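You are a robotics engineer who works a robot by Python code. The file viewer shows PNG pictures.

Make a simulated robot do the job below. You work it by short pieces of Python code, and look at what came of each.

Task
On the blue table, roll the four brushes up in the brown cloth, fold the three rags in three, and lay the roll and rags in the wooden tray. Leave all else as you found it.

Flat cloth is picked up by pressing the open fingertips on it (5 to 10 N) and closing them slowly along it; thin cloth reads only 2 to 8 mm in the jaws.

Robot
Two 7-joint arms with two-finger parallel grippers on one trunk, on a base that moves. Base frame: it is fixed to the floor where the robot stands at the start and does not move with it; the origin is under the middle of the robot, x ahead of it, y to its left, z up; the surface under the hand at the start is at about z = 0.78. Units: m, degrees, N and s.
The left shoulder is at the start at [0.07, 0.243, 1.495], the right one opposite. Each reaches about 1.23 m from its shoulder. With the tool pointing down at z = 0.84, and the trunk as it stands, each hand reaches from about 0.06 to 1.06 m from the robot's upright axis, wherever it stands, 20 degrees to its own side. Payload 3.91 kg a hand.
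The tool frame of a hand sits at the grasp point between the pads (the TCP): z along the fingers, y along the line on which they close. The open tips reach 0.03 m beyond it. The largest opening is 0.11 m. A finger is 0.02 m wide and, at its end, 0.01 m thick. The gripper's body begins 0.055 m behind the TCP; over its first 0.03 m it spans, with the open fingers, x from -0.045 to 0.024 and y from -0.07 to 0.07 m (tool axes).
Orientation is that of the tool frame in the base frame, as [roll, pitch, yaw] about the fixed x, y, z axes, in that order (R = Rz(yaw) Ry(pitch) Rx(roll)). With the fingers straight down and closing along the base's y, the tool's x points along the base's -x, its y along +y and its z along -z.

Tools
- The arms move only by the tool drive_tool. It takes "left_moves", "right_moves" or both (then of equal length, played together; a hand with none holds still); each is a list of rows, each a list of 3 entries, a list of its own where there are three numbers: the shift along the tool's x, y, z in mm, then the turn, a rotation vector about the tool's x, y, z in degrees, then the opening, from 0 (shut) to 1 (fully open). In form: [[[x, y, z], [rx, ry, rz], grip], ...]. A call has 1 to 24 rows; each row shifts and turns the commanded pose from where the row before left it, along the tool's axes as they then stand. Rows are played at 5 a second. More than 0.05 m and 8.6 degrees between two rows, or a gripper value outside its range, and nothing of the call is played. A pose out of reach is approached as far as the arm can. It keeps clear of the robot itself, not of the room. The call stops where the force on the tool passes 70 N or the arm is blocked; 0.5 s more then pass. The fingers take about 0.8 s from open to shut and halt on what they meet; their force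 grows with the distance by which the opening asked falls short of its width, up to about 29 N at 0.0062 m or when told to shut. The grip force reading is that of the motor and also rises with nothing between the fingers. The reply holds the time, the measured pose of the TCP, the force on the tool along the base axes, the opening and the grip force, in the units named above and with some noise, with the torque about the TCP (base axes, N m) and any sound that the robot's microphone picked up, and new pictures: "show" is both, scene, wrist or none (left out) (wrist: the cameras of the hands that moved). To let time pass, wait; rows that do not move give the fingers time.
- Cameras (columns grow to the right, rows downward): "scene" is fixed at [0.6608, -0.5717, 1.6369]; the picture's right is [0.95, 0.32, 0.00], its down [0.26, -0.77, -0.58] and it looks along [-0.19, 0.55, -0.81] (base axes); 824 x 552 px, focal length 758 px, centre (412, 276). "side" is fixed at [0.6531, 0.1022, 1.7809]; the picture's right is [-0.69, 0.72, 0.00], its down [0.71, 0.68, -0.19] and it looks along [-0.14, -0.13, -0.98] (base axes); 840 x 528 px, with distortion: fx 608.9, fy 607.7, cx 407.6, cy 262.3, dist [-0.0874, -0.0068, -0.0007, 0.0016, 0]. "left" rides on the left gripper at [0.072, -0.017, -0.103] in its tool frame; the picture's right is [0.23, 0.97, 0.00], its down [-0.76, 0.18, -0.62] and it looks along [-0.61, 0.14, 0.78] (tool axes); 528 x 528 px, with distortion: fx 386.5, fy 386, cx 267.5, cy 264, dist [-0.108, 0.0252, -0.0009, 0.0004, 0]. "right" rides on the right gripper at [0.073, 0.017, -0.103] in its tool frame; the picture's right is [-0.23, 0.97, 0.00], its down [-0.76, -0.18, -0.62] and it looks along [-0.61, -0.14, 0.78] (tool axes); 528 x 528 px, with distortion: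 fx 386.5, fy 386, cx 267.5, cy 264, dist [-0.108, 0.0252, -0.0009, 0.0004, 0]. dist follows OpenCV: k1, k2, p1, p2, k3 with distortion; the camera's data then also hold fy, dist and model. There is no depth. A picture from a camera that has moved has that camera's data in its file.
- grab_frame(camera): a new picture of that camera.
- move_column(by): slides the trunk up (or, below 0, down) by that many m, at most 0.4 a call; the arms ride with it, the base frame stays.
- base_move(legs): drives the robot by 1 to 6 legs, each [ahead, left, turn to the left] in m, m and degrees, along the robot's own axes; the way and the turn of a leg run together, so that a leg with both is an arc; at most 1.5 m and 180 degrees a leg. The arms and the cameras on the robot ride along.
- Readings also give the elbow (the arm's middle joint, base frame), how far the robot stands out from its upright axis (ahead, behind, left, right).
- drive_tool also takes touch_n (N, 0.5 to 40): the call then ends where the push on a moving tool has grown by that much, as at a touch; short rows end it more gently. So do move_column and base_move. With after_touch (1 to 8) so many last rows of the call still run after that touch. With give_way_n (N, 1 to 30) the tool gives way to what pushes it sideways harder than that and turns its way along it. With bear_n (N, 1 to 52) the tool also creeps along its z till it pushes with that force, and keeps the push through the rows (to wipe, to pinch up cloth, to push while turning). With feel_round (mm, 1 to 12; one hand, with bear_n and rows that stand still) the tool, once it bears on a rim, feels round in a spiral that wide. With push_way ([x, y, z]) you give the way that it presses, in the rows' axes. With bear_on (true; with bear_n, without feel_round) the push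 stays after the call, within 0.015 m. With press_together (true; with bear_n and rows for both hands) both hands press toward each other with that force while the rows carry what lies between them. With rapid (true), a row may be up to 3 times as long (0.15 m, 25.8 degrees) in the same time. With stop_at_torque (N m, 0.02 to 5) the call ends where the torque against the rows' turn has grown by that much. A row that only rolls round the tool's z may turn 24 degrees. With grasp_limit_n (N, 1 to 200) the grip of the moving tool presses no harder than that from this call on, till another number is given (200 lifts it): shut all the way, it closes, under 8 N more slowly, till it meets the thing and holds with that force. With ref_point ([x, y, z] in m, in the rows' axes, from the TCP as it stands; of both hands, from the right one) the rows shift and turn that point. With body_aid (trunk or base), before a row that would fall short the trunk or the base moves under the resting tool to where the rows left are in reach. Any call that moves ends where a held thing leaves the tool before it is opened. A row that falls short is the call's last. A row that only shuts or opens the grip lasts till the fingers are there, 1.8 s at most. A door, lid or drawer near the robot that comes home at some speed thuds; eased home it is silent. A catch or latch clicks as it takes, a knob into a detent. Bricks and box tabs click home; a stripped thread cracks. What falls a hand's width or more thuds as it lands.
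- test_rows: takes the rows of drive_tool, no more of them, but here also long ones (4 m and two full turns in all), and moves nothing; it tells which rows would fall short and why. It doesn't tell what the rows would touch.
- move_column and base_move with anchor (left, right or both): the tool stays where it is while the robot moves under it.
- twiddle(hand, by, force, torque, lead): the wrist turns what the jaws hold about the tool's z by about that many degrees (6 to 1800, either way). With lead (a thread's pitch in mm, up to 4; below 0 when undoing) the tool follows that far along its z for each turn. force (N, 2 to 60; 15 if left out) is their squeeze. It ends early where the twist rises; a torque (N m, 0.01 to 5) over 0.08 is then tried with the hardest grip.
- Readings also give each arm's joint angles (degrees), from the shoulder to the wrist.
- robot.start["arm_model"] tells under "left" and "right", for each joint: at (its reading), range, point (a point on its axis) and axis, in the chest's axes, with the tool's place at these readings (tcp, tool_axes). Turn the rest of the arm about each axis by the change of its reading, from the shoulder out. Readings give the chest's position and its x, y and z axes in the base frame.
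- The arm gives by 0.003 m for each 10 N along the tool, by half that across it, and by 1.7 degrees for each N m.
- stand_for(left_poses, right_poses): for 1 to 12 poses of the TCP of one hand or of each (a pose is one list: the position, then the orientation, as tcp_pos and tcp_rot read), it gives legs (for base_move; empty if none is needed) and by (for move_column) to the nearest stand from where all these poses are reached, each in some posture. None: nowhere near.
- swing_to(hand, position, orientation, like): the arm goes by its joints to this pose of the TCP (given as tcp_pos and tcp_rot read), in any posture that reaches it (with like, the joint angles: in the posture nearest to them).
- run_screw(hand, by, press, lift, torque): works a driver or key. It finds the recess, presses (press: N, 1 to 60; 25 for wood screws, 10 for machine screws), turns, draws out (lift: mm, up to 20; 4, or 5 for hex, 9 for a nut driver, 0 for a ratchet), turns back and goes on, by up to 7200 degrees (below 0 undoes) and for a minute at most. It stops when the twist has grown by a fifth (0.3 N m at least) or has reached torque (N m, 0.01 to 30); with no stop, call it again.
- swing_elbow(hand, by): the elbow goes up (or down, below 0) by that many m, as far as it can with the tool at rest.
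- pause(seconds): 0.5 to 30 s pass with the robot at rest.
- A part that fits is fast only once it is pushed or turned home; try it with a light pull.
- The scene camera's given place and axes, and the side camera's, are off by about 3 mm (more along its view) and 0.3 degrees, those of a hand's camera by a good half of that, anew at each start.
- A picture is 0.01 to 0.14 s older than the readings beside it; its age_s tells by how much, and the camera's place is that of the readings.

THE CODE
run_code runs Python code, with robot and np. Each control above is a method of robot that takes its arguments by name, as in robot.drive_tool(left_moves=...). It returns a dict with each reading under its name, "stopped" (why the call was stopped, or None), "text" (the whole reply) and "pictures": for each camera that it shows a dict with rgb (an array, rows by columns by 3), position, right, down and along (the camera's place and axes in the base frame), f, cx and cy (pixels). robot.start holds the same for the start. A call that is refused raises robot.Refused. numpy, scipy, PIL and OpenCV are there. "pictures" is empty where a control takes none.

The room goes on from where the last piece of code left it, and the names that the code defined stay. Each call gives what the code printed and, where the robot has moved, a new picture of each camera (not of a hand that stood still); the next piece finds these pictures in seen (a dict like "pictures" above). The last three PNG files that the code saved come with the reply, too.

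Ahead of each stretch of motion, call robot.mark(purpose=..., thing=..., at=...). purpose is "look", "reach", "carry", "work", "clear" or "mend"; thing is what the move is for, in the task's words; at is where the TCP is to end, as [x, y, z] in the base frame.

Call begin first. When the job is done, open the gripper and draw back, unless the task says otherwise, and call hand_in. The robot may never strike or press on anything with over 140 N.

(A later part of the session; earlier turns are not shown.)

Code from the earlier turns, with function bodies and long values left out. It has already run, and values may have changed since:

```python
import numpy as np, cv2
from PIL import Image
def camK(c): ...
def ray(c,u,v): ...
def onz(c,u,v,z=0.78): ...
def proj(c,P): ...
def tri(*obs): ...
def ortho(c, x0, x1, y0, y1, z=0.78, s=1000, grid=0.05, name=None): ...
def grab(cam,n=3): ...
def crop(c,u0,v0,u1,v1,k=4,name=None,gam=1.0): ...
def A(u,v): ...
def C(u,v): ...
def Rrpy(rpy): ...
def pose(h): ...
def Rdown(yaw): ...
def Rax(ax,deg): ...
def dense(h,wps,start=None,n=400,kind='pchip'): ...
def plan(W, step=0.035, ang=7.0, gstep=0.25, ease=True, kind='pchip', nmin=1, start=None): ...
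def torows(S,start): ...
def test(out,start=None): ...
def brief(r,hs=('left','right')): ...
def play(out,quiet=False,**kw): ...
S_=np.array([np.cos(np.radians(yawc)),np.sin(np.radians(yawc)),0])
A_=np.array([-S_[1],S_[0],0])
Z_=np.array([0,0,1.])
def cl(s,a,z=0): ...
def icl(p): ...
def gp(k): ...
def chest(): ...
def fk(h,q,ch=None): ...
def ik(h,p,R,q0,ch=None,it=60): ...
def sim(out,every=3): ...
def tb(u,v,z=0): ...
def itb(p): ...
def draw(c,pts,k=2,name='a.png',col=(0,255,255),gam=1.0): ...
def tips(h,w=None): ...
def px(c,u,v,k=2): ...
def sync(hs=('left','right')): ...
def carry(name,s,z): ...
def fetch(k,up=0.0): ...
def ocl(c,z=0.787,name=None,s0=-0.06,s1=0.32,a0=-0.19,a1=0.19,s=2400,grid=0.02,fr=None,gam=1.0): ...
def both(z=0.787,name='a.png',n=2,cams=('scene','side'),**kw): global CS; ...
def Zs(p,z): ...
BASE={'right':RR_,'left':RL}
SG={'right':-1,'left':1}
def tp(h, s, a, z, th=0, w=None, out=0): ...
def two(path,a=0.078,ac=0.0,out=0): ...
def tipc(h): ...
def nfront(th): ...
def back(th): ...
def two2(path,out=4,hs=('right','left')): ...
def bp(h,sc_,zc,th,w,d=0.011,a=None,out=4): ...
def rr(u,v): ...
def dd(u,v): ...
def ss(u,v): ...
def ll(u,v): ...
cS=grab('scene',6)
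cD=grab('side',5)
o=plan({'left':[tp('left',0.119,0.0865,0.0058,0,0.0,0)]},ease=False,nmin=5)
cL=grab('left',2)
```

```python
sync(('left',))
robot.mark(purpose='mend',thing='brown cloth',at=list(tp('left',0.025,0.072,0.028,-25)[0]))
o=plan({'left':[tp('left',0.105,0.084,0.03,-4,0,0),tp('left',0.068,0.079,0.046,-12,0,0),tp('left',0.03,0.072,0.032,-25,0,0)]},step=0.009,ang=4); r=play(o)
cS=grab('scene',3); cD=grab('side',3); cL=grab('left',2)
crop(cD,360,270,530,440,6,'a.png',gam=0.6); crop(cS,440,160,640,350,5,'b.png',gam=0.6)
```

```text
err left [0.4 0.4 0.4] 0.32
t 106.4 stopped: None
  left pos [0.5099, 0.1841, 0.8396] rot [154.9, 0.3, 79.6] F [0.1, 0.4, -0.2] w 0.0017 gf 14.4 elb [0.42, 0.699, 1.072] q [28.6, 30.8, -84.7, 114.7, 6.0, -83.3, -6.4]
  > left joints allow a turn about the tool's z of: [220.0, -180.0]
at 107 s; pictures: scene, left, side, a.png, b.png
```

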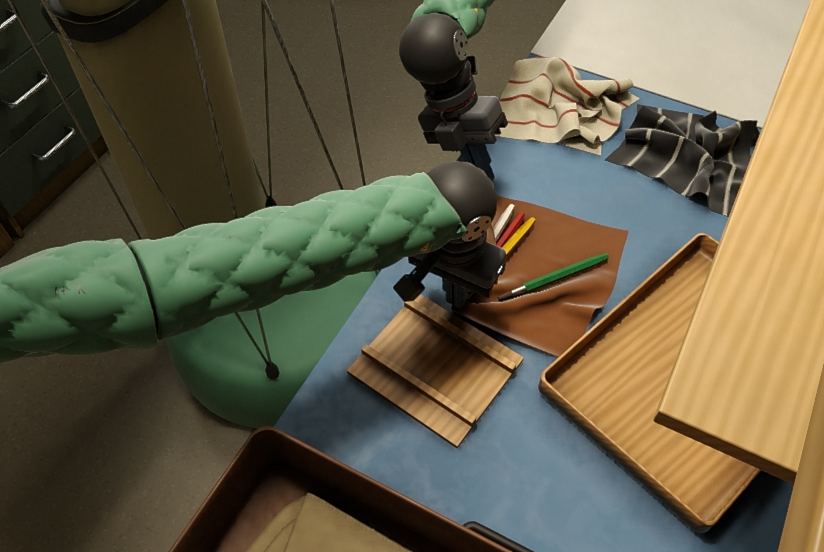

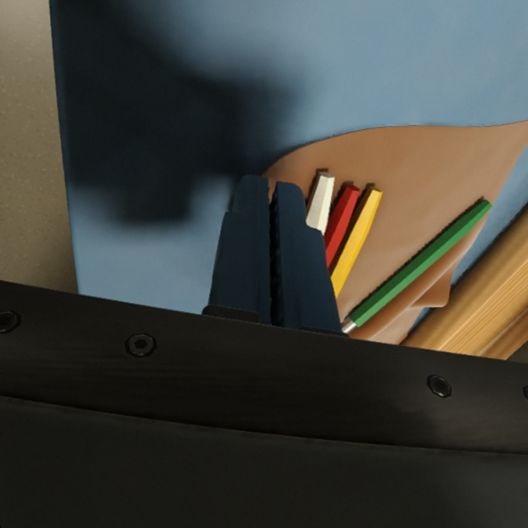

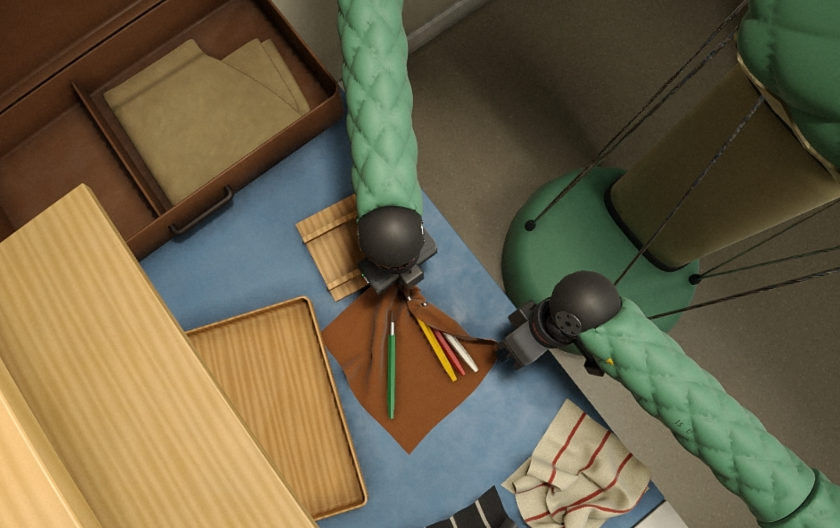

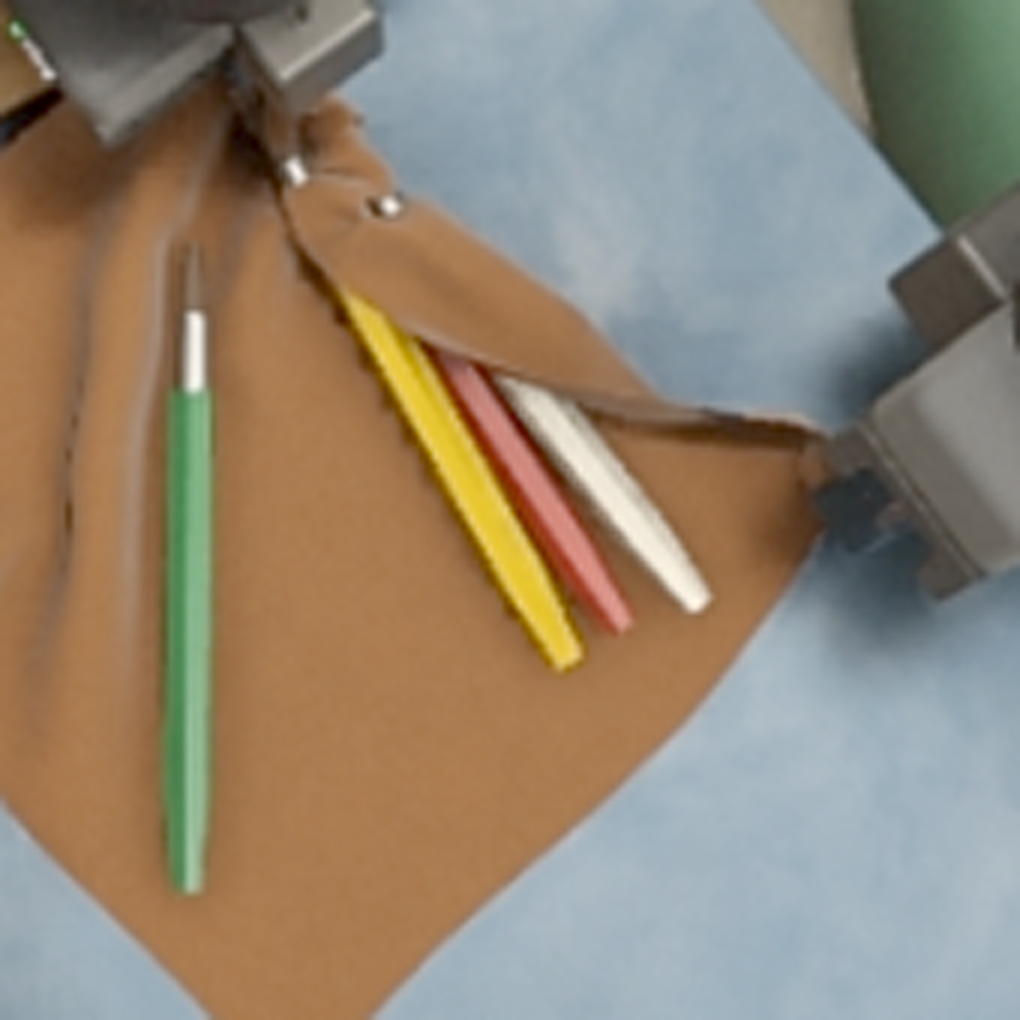

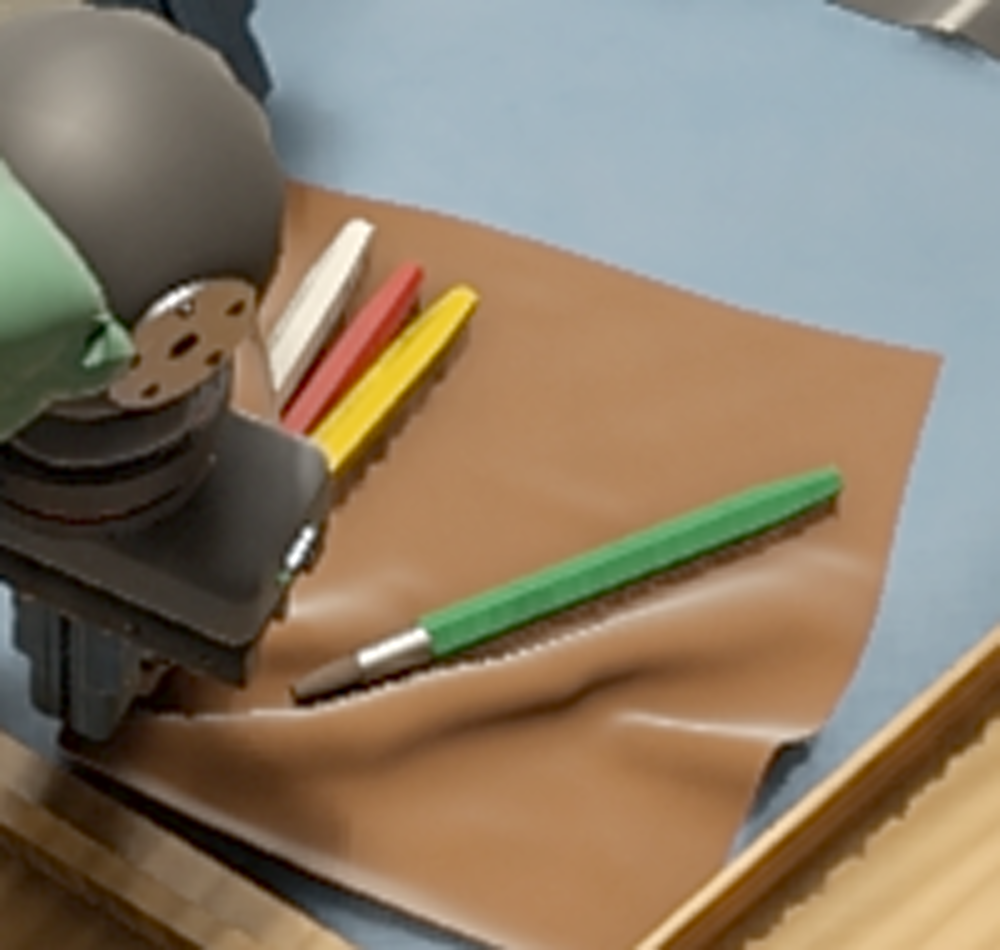

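```python
sync(('left',))
robot.mark(purpose='mend',thing='brown cloth',at=list(tp('left',0.02,0.064,0.01,-25)[0]))
o=plan({'left':[tp('left',0.019,0.064,0.010,-25,0,0)]},step=0.01); r=play(o,quiet=True)
o=plan({'left':[tp('left',0.019,0.064,0.012,-25,0.016,0)]},ease=False,nmin=3); r=play(o,quiet=True)
robot.mark(purpose='mend',thing='yellow brush',at=list(tp('left',0.11,0.04,0.04,0)[0]))
o=plan({'left':[tp('left',0.015,0.072,0.04,-22,0.02,0),tp('left',0.06,0.065,0.058,-10,0.02,0),tp('left',0.108,0.05,0.04,0,0.02,0)]},step=0.025); r=play(o)
both(z=0.7875,cams=('left','side'),s0=0.0,s1=0.26,a0=-0.14,a1=0.12,s=3200,grid=0.01,gam=0.6)
```

```text
err left [-0.4 -0.1 -0.2] 0.22
t 111.8 stopped: None
  left pos [0.5944, 0.1456, 0.8498] rot [-179.8, 0.0, 79.5] F [0.2, 0.2, 0.1] w 0.0203 gf 0.1 elb [0.478, 0.635, 1.086] q [35.4, 24.4, -75.4, 101.6, 40.0, -88.2, -20.5]
  > left joints allow a turn about the tool's z of: [190.0, -210.0]
at 112 s; pictures: scene, left, side, a.png
```

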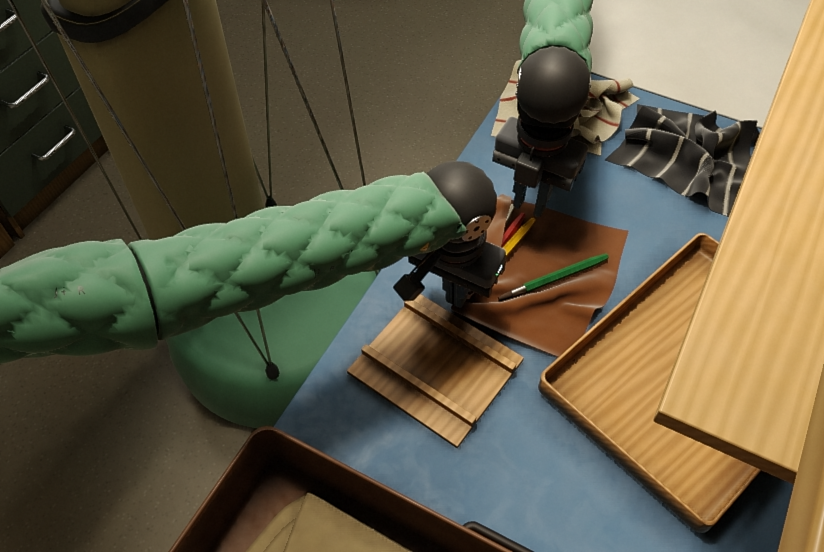

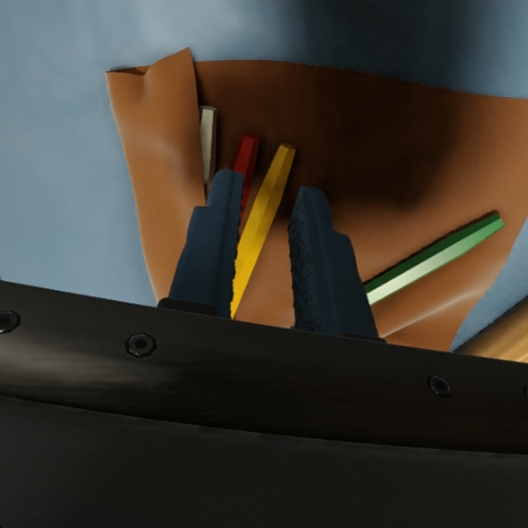

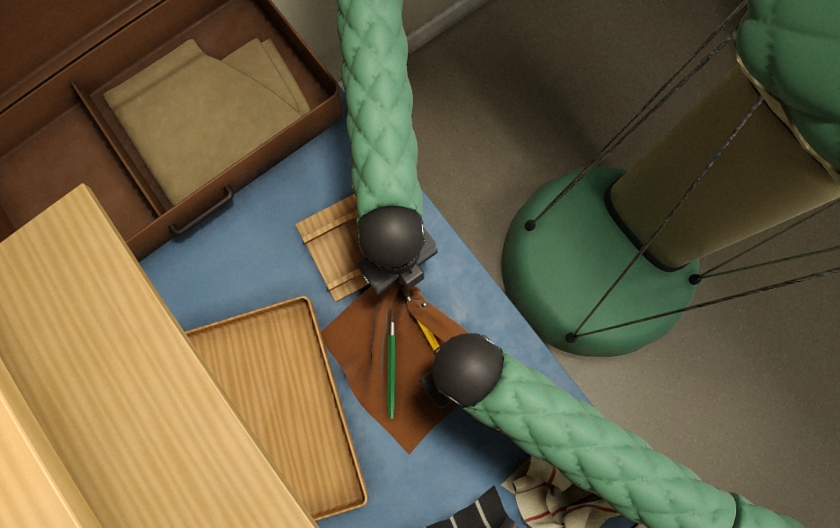

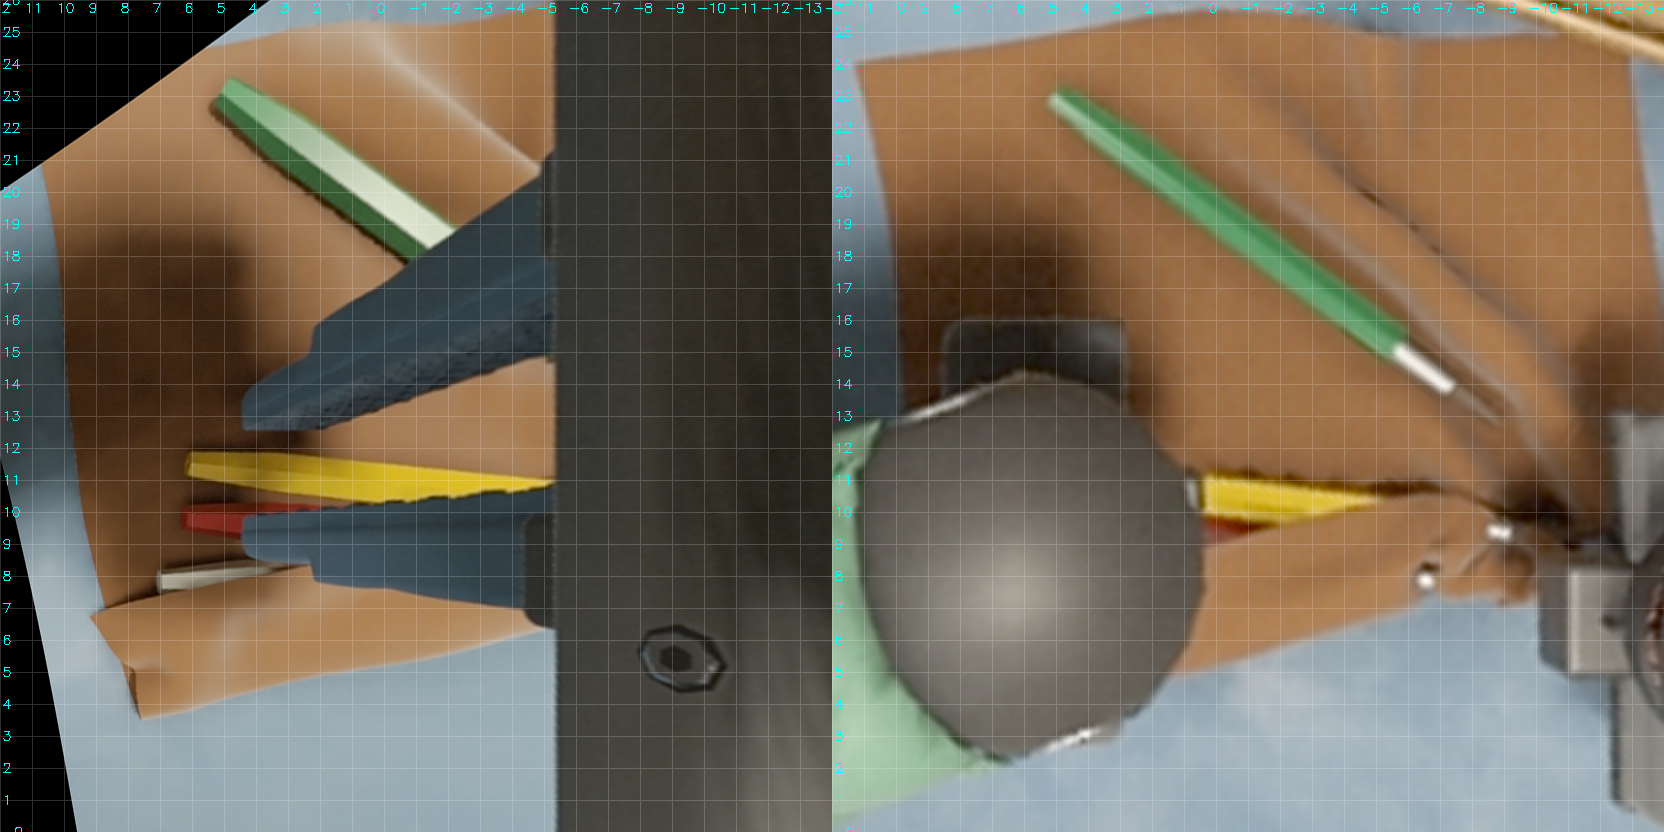

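```python
sync(('left',))
def tpy(h,s,a,z,yaw=0,w=None,th=0,out=0):
    R=Rax(Z_,yaw)*Rax(A_,th)*Rax(S_,-SG[h]*out)*BASE[h]
    return (cl(s,a,z)-R.apply([0,0,0.03]),R,w)
o=plan({'left':[tpy('left',0.119,0.046,0.018,-6.3,0.02)]},step=0.012); r=play(o,quiet=True); sync(('left',))
o=plan({'left':[tpy('left',0.119,0.046,0.0042,-6.3,0.02)]},step=0.003,ease=False); r=play(o,touch_n=2.5)
if not r['stopped']:
    o=plan({'left':[tpy('left',0.1135,0.02,0.0042,-6.3,0.02)]},step=0.007,ease=False); r=play(o)
cL=grab('left',2); crop(cL,130,40,430,340,3,'a.png',gam=0.5)
```

```text
err left [ 0.6 -0.1  8.4] 0.32
t 114.2 stopped: stopped in row 4 (left hand): the force on the tool changed by as much as was asked; the commanded pose now lies on the row's line, as far along as the tool got
  left pos [0.6054, 0.1397, 0.8226] rot [179.9, 0.0, 73.6] F [0.1, 0.1, -0.1] w 0.0203 gf 0.1 elb [0.483, 0.625, 1.087] q [36.1, 23.4, -77.2, 97.6, 39.9, -85.0, -27.1]
  > left joints allow a turn about the tool's z of: [180.0, -210.0]
  > stopped in row 4 (left hand): the force on the tool changed by as much as was asked; the commanded pose now lies on the row's line, as far along as the tool got
at 114 s; pictures: scene, left, side, a.png
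```

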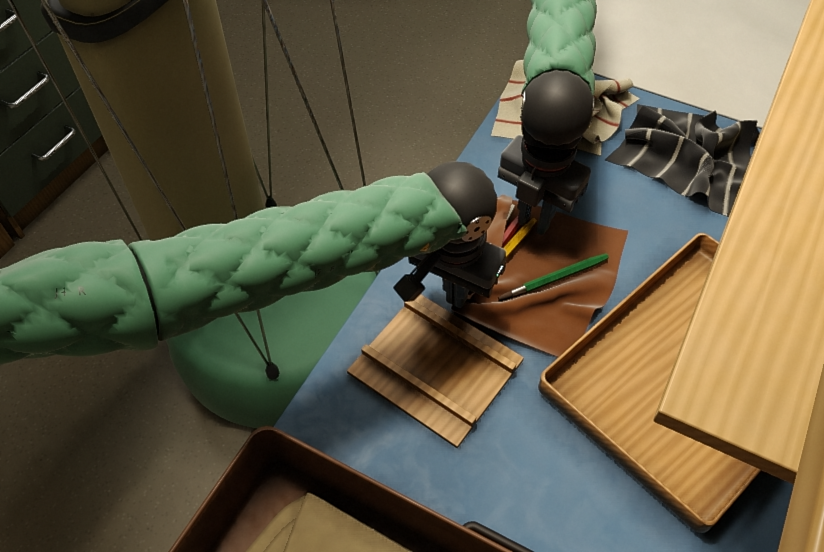

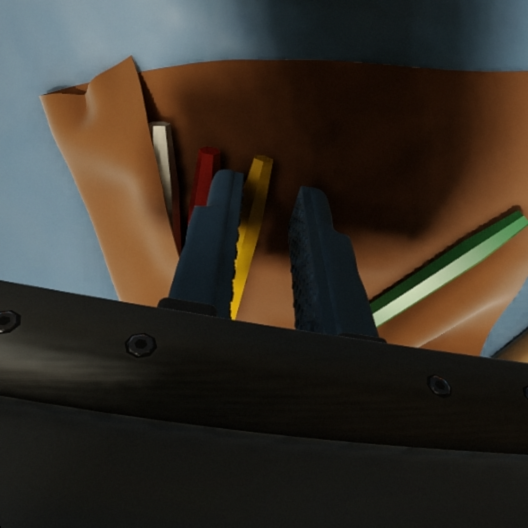

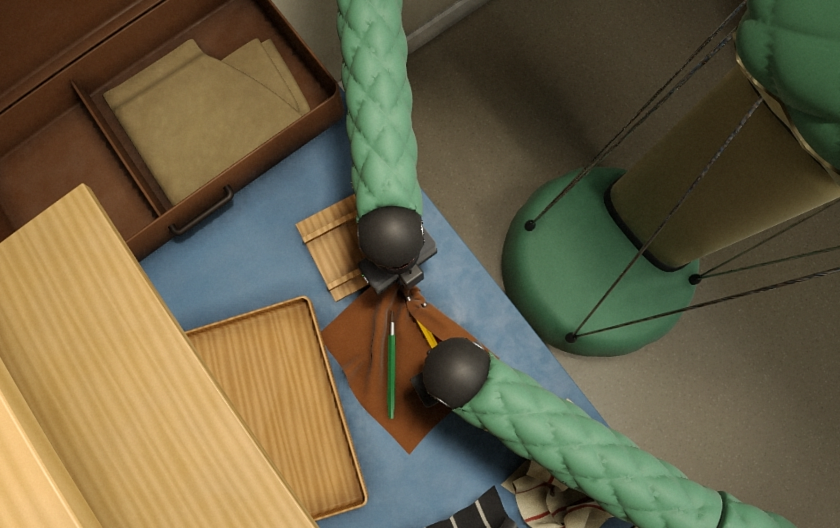

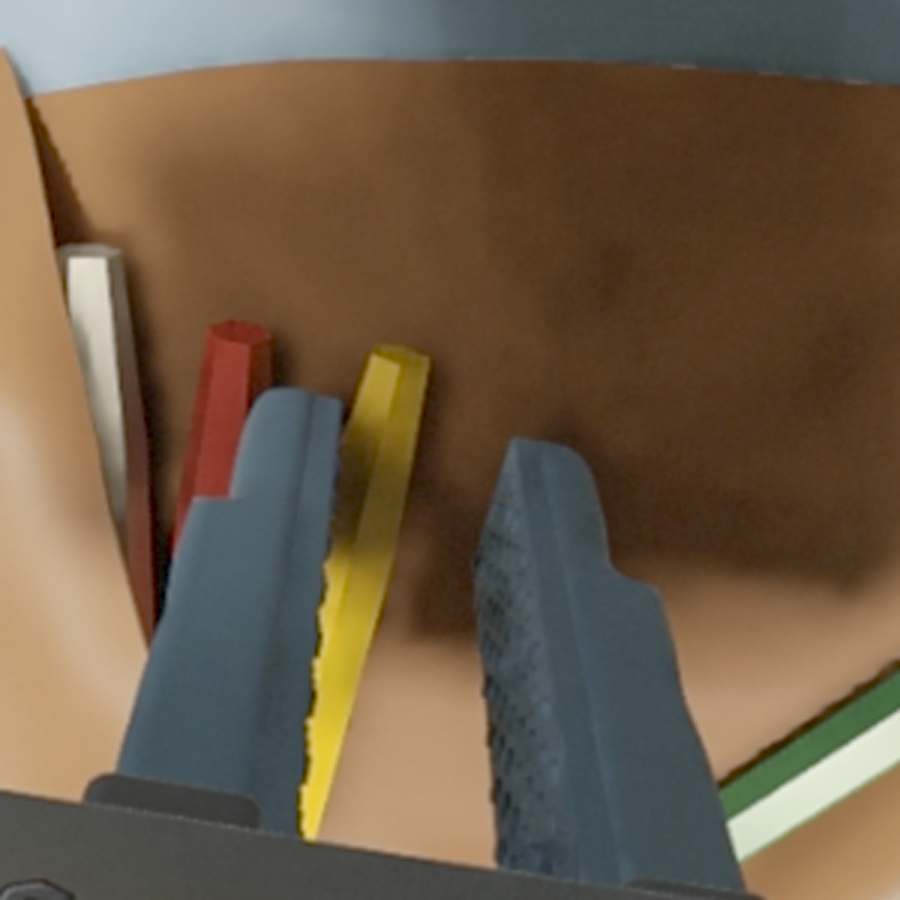

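```python
sync(('left',))
o=plan({'left':[tpy('left',0.1195,0.053,0.0155,-6.3,0.02),tpy('left',0.1213,0.067,0.0145,-6.3,0.02)]},step=0.008,ease=False); r=play(o,quiet=True); sync(('left',))
o=plan({'left':[tpy('left',0.1213,0.067,0.0045,-6.3,0.02)]},step=0.003,ease=False); r=play(o,touch_n=2.5)
print(tipc('left'))
if tipc('left')[2]<0.008:
    sync(('left',))
    o=plan({'left':[tpy('left',0.137,0.065,0.0045,-11,0.02),tpy('left',0.135,0.065,0.0045,-11.5,0.02)]},step=0.004,ease=False,kind='lin'); r=play(o)
both(z=0.7875,cams=('left','side'),s0=0.03,s1=0.2,a0=-0.14,a1=0.12,s=3200,grid=0.01,gam=0.6)
```

```text
err left [ 0.3 -0.3 -0.3] 0.22
t 116.5 stopped: None
  left pos [0.6112, 0.1597, 0.8142] rot [-180.0, -0.1, 73.1] F [0.0, -0.1, 0.0] w 0.0203 gf 0.0 elb [0.48, 0.641, 1.09] q [35.8, 25.1, -77.1, 97.6, 40.2, -83.7, -28.7]
  > left joints allow a turn about the tool's z of: [180.0, -220.0]
[0.1217 0.0668 0.0042]
  err left [-0.1  0.1  0.1] 0.41
t 118.0 stopped: None
  left pos [0.6239, 0.1557, 0.8146] rot [-179.9, 0.0, 68.5] F [0.0, -0.1, -0.3] w 0.0203 gf 0.2 elb [0.49, 0.635, 1.096] q [37.2, 24.6, -77.8, 96.1, 41.5, -83.1, -33.6]
  > left joints allow a turn about the tool's z of: [170.0, -220.0]
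at 118 s; pictures: scene, left, side, a.png
```

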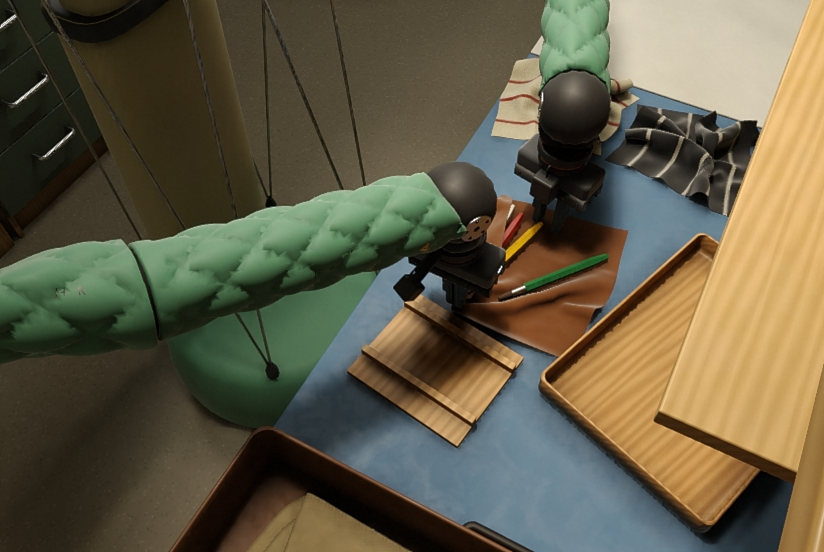

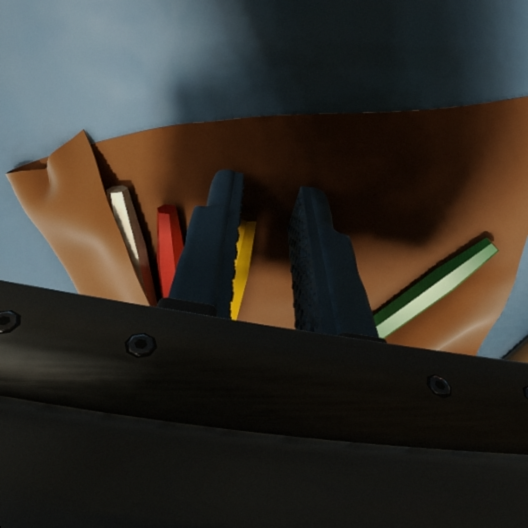

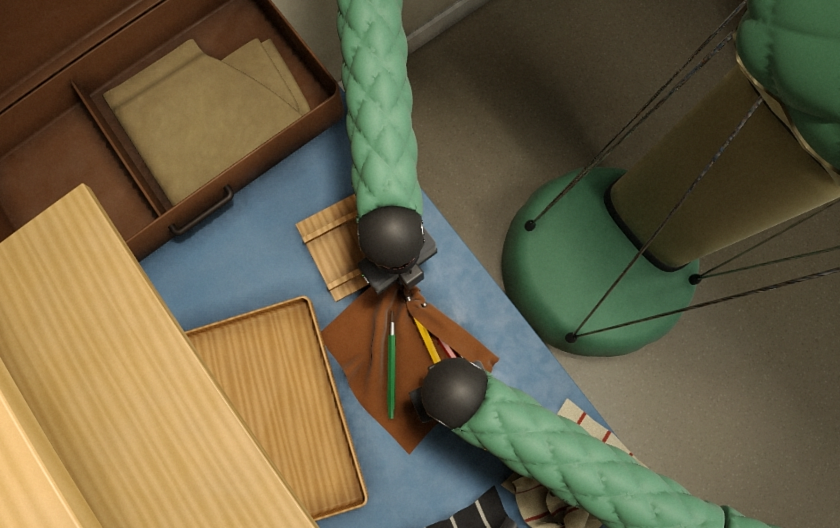

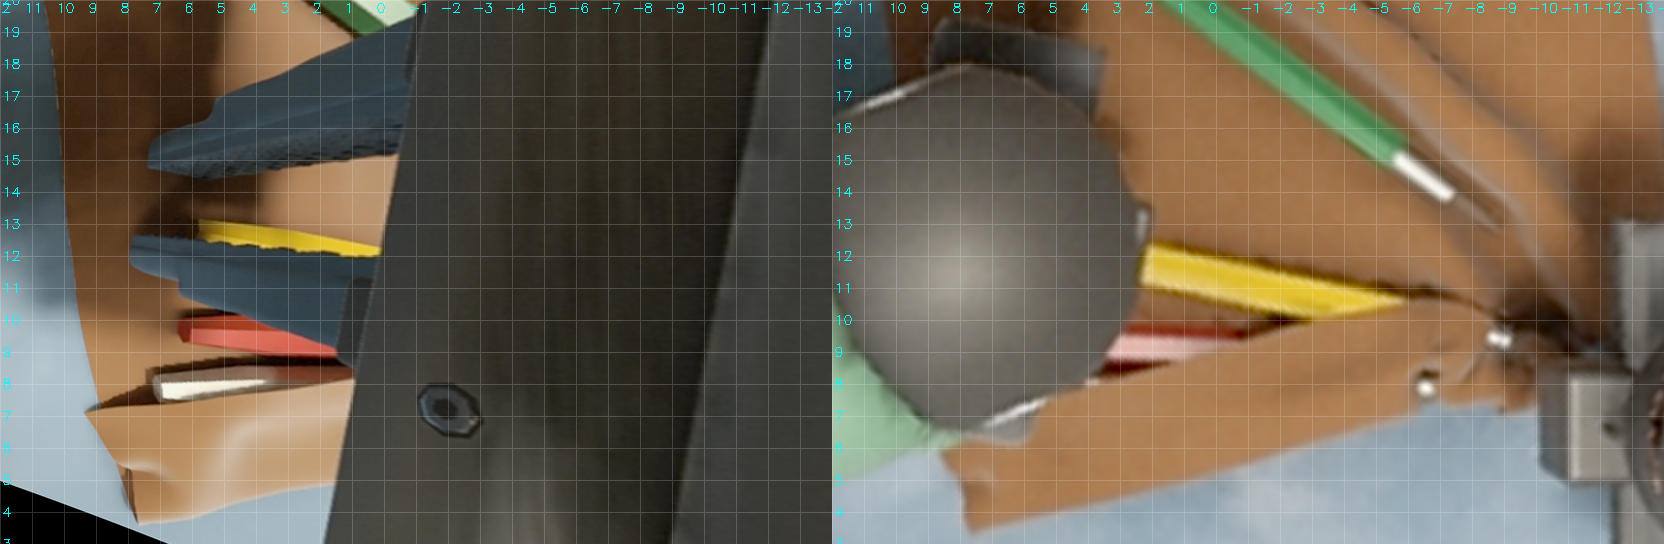

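```python
sync(('left',))
o=plan({'left':[tpy('left',0.1305,0.06,0.0045,-11.5,0.02),tpy('left',0.1215,0.017,0.0045,-11.5,0.019)]},step=0.012); r=play(o,quiet=True)
o=plan({'left':[tpy('left',0.1203,0.017,0.0045,-11.5,0.0)]},ease=False,nmin=3); o['left']+=[o['left'][-1]]*2; r=play(o,grasp_limit_n=14)
if 0.009<r['left_grip_width']<0.014:
    sync(('left',))
    robot.mark(purpose='mend',thing='yellow brush',at=list(tpy('left',0.134,0.085,0.006,-11.5)[0]))
    o=plan({'left':[tpy('left',0.1203+0.068*0.2,0.085,0.0065,-11.5,0.0)]},step=0.004,ease=False); r=play(o,touch_n=7); brief(r,('right',)); print(tipc('left'))
cS=grab('scene',3); cD=grab('side',3)
crop(cD,360,270,530,440,6,'a.png',gam=0.6)
```

```text
err left [-0.5 -0.5  0.2] 0.36
t 121.4 stopped: None
  left pos [0.6004, 0.1105, 0.8147] rot [179.7, 0.0, 67.9] F [0.2, 0.2, 0.4] w 0.0122 gf 10.4 elb [0.488, 0.598, 1.084] q [36.8, 20.6, -78.8, 95.1, 39.6, -84.3, -31.4]
  > left joints allow a turn about the tool's z of: [170.0, -210.0]
  err left [ 0.7  0.9 -0.4] 0.33
t 125.6 stopped: None
  left pos [0.6272, 0.1763, 0.8161] rot [179.9, 0.1, 67.8] F [0.1, -0.1, -0.1] w 0.012 gf 13.9 elb [0.486, 0.654, 1.1] q [36.9, 26.7, -77.3, 97.4, 41.7, -82.5, -35.0]
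  > left joints allow a turn about the tool's z of: [170.0, -230.0]
t 125.6 stopped: None
  right pos [0.5386, -0.0251, 0.8259] rot [-179.8, 5.9, -100.3] F [0.4, 0.3, -0.1] w 0.0018 gf 14.8 elb [0.194, -0.39, 1.153] q [25.2, 48.3, -66.3, 110.2, 45.2, -72.4, -31.1]
  > left joints allow a turn about the tool's z of: [170.0, -230.0]
[0.1344 0.0859 0.0061]
at 126 s; pictures: scene, left, side, a.png
```

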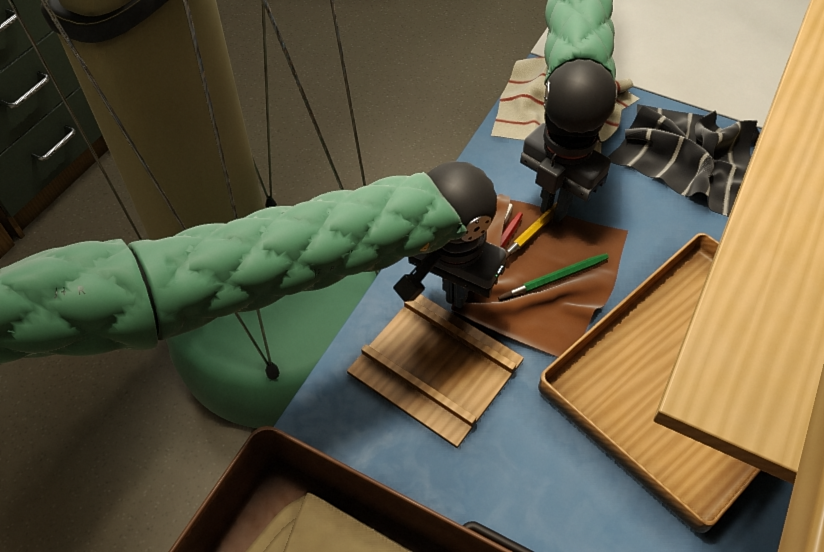

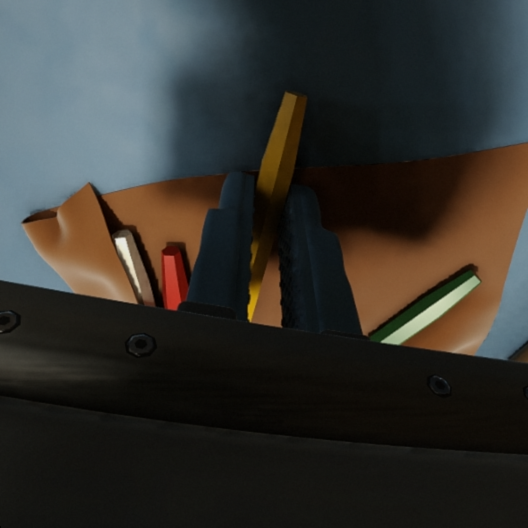

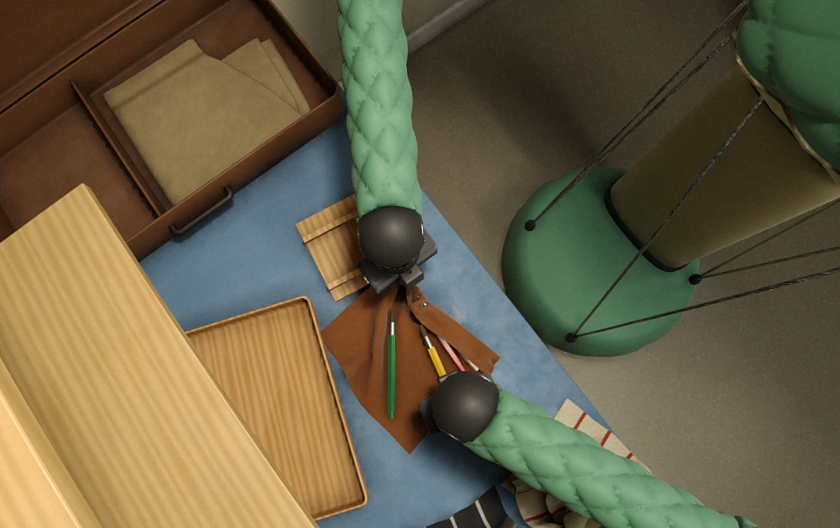

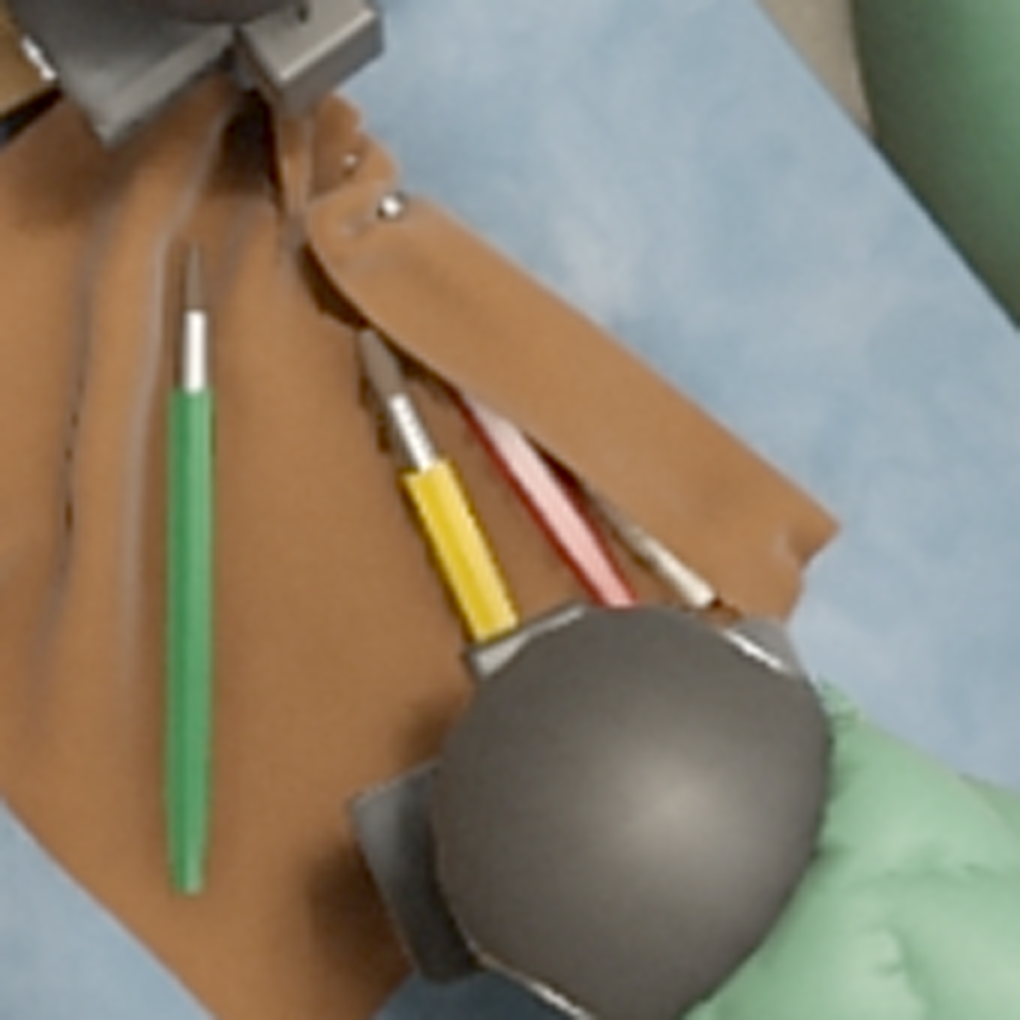

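```python
sync()
robot.mark(purpose='mend',thing='brown cloth',at=list(tpy('left',0.138,0.112,0.001,-8)[0]))
o=plan({'left':[tpy('left',0.134,0.084,0.0002,-11.5,0.0)]},step=0.003,ease=False); r=play(o)
o=plan({'left':[tpy('left',0.138,0.112,0.0002,-10,0.0)],'right':[tp('right',0.085,-0.104,0.012,0,0.0,6)]},step=0.006); r=play(o)
both(z=0.7875,s0=0.0,s1=0.28,a0=-0.15,a1=0.15,s=2800,grid=0.01,gam=0.6)
```

```text
err left [ 0.  -0.4  2.7] 0.22
t 126.6 stopped: None
  left pos [0.6265, 0.174, 0.8129] rot [179.9, 0.0, 68.3] F [0.9, 0.1, 4.2] w 0.012 gf 14.2 elb [0.485, 0.651, 1.098] q [36.8, 26.3, -77.3, 96.9, 41.4, -82.4, -34.6]
  > left joints allow a turn about the tool's z of: [170.0, -230.0]
  err left [-0.7 -0.5  1.4] 0.17
  err right [-0.3 -0.1  0.1] 0.21
t 128.7 stopped: None
  left pos [0.6348, 0.2007, 0.8116] rot [-179.9, -0.1, 69.5] F [-1.1, -1.0, 4.7] w 0.012 gf 14.4 elb [0.482, 0.671, 1.104] q [36.5, 28.6, -76.6, 97.6, 42.1, -81.8, -34.9]
  right pos [0.5435, -0.0048, 0.8219] rot [-179.8, 6.0, -100.3] F [0.0, -0.1, 0.1] w 0.0018 gf 14.6 elb [0.203, -0.377, 1.141] q [25.4, 46.2, -66.7, 109.4, 44.2, -73.3, -30.2]
  > left joints allow a turn about the tool's z of: [170.0, -240.0]
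  > right joints allow a turn about the tool's z of: [260.0, -180.0]
at 129 s; pictures: scene, right, left, side, a.png
```

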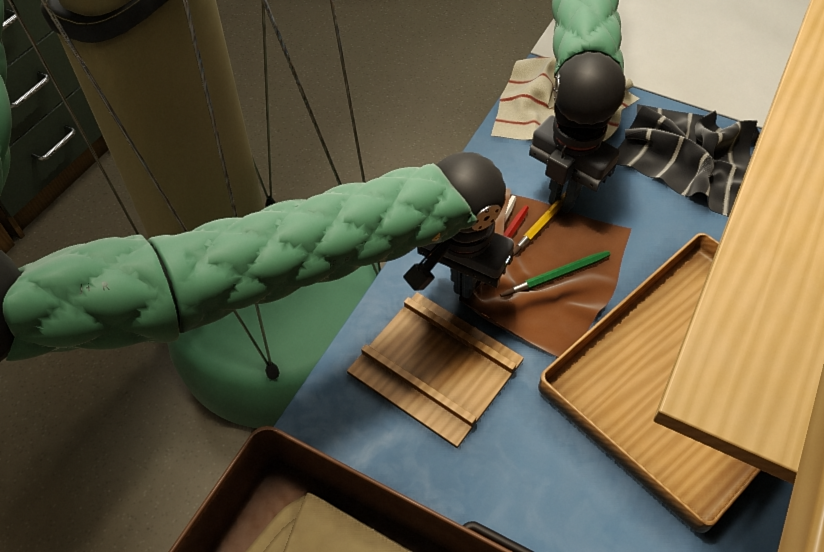

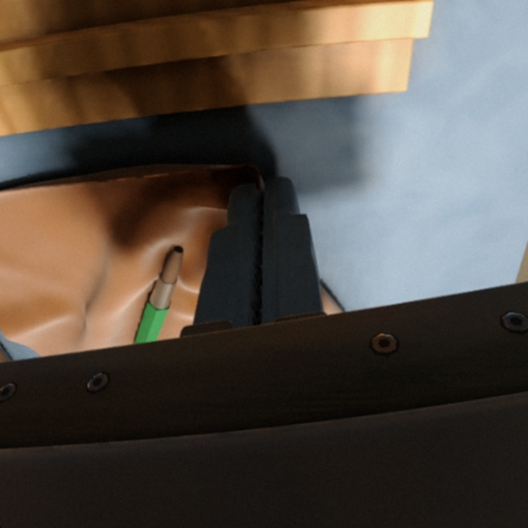

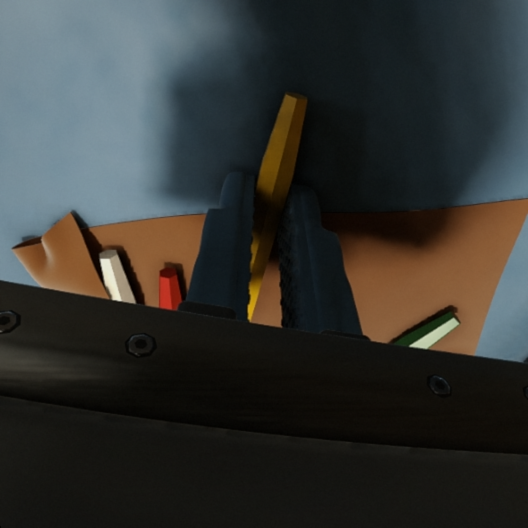

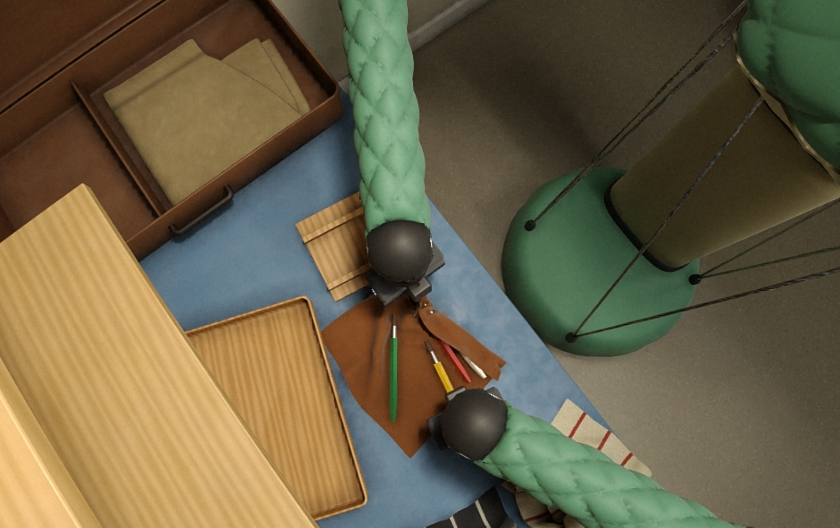

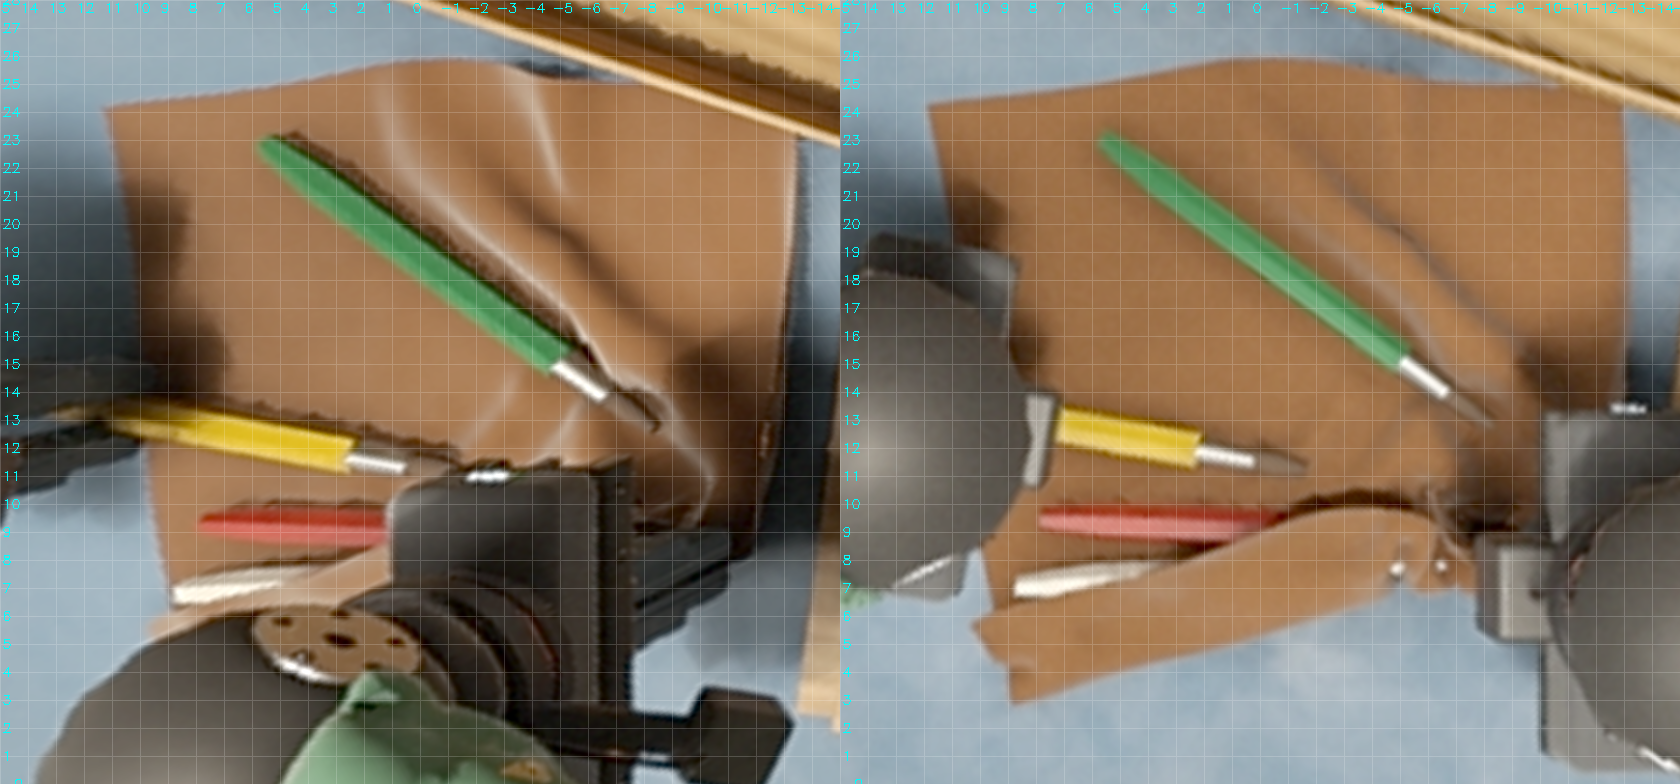

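```python
sync(('left',))
robot.mark(purpose='mend',thing='yellow brush',at=list(tpy('left',0.158,0.10,0.005,0)[0]))
o=plan({'left':[tpy('left',0.143,0.108,0.012,-7,0.0),tpy('left',0.158,0.10,0.0062,0,0.0)]},step=0.008); r=play(o,quiet=True)
o=plan({'left':[(None,None,0.02)]},ease=False,nmin=2); r=play(o,quiet=True); sync(('left',))
robot.mark(purpose='mend',thing='red brush',at=list(tpy('left',0.096,0.04,0.0045,-1.5)[0]))
o=plan({'left':[tpy('left',0.157,0.098,0.025,0,0.02),tpy('left',0.12,0.075,0.034,-1,0.02),tpy('left',0.098,0.055,0.022,-1.5,0.017)]},step=0.02); r=play(o)
both(z=0.7875,cams=('left','side'),s0=0.02,s1=0.2,a0=-0.12,a1=0.14,s=3200,grid=0.01,gam=0.6)
```

```text
err left [-0.5  0.7 -0.9] 0.33
t 133.0 stopped: None
  left pos [0.5853, 0.1531, 0.8311] rot [179.9, -0.1, 78.4] F [-0.1, 0.0, 0.0] w 0.0173 gf 0.1 elb [0.471, 0.641, 1.083] q [34.5, 25.0, -76.4, 101.2, 38.8, -86.6, -21.3]
  > left joints allow a turn about the tool's z of: [190.0, -210.0]
at 133 s; pictures: scene, left, side, a.png
```

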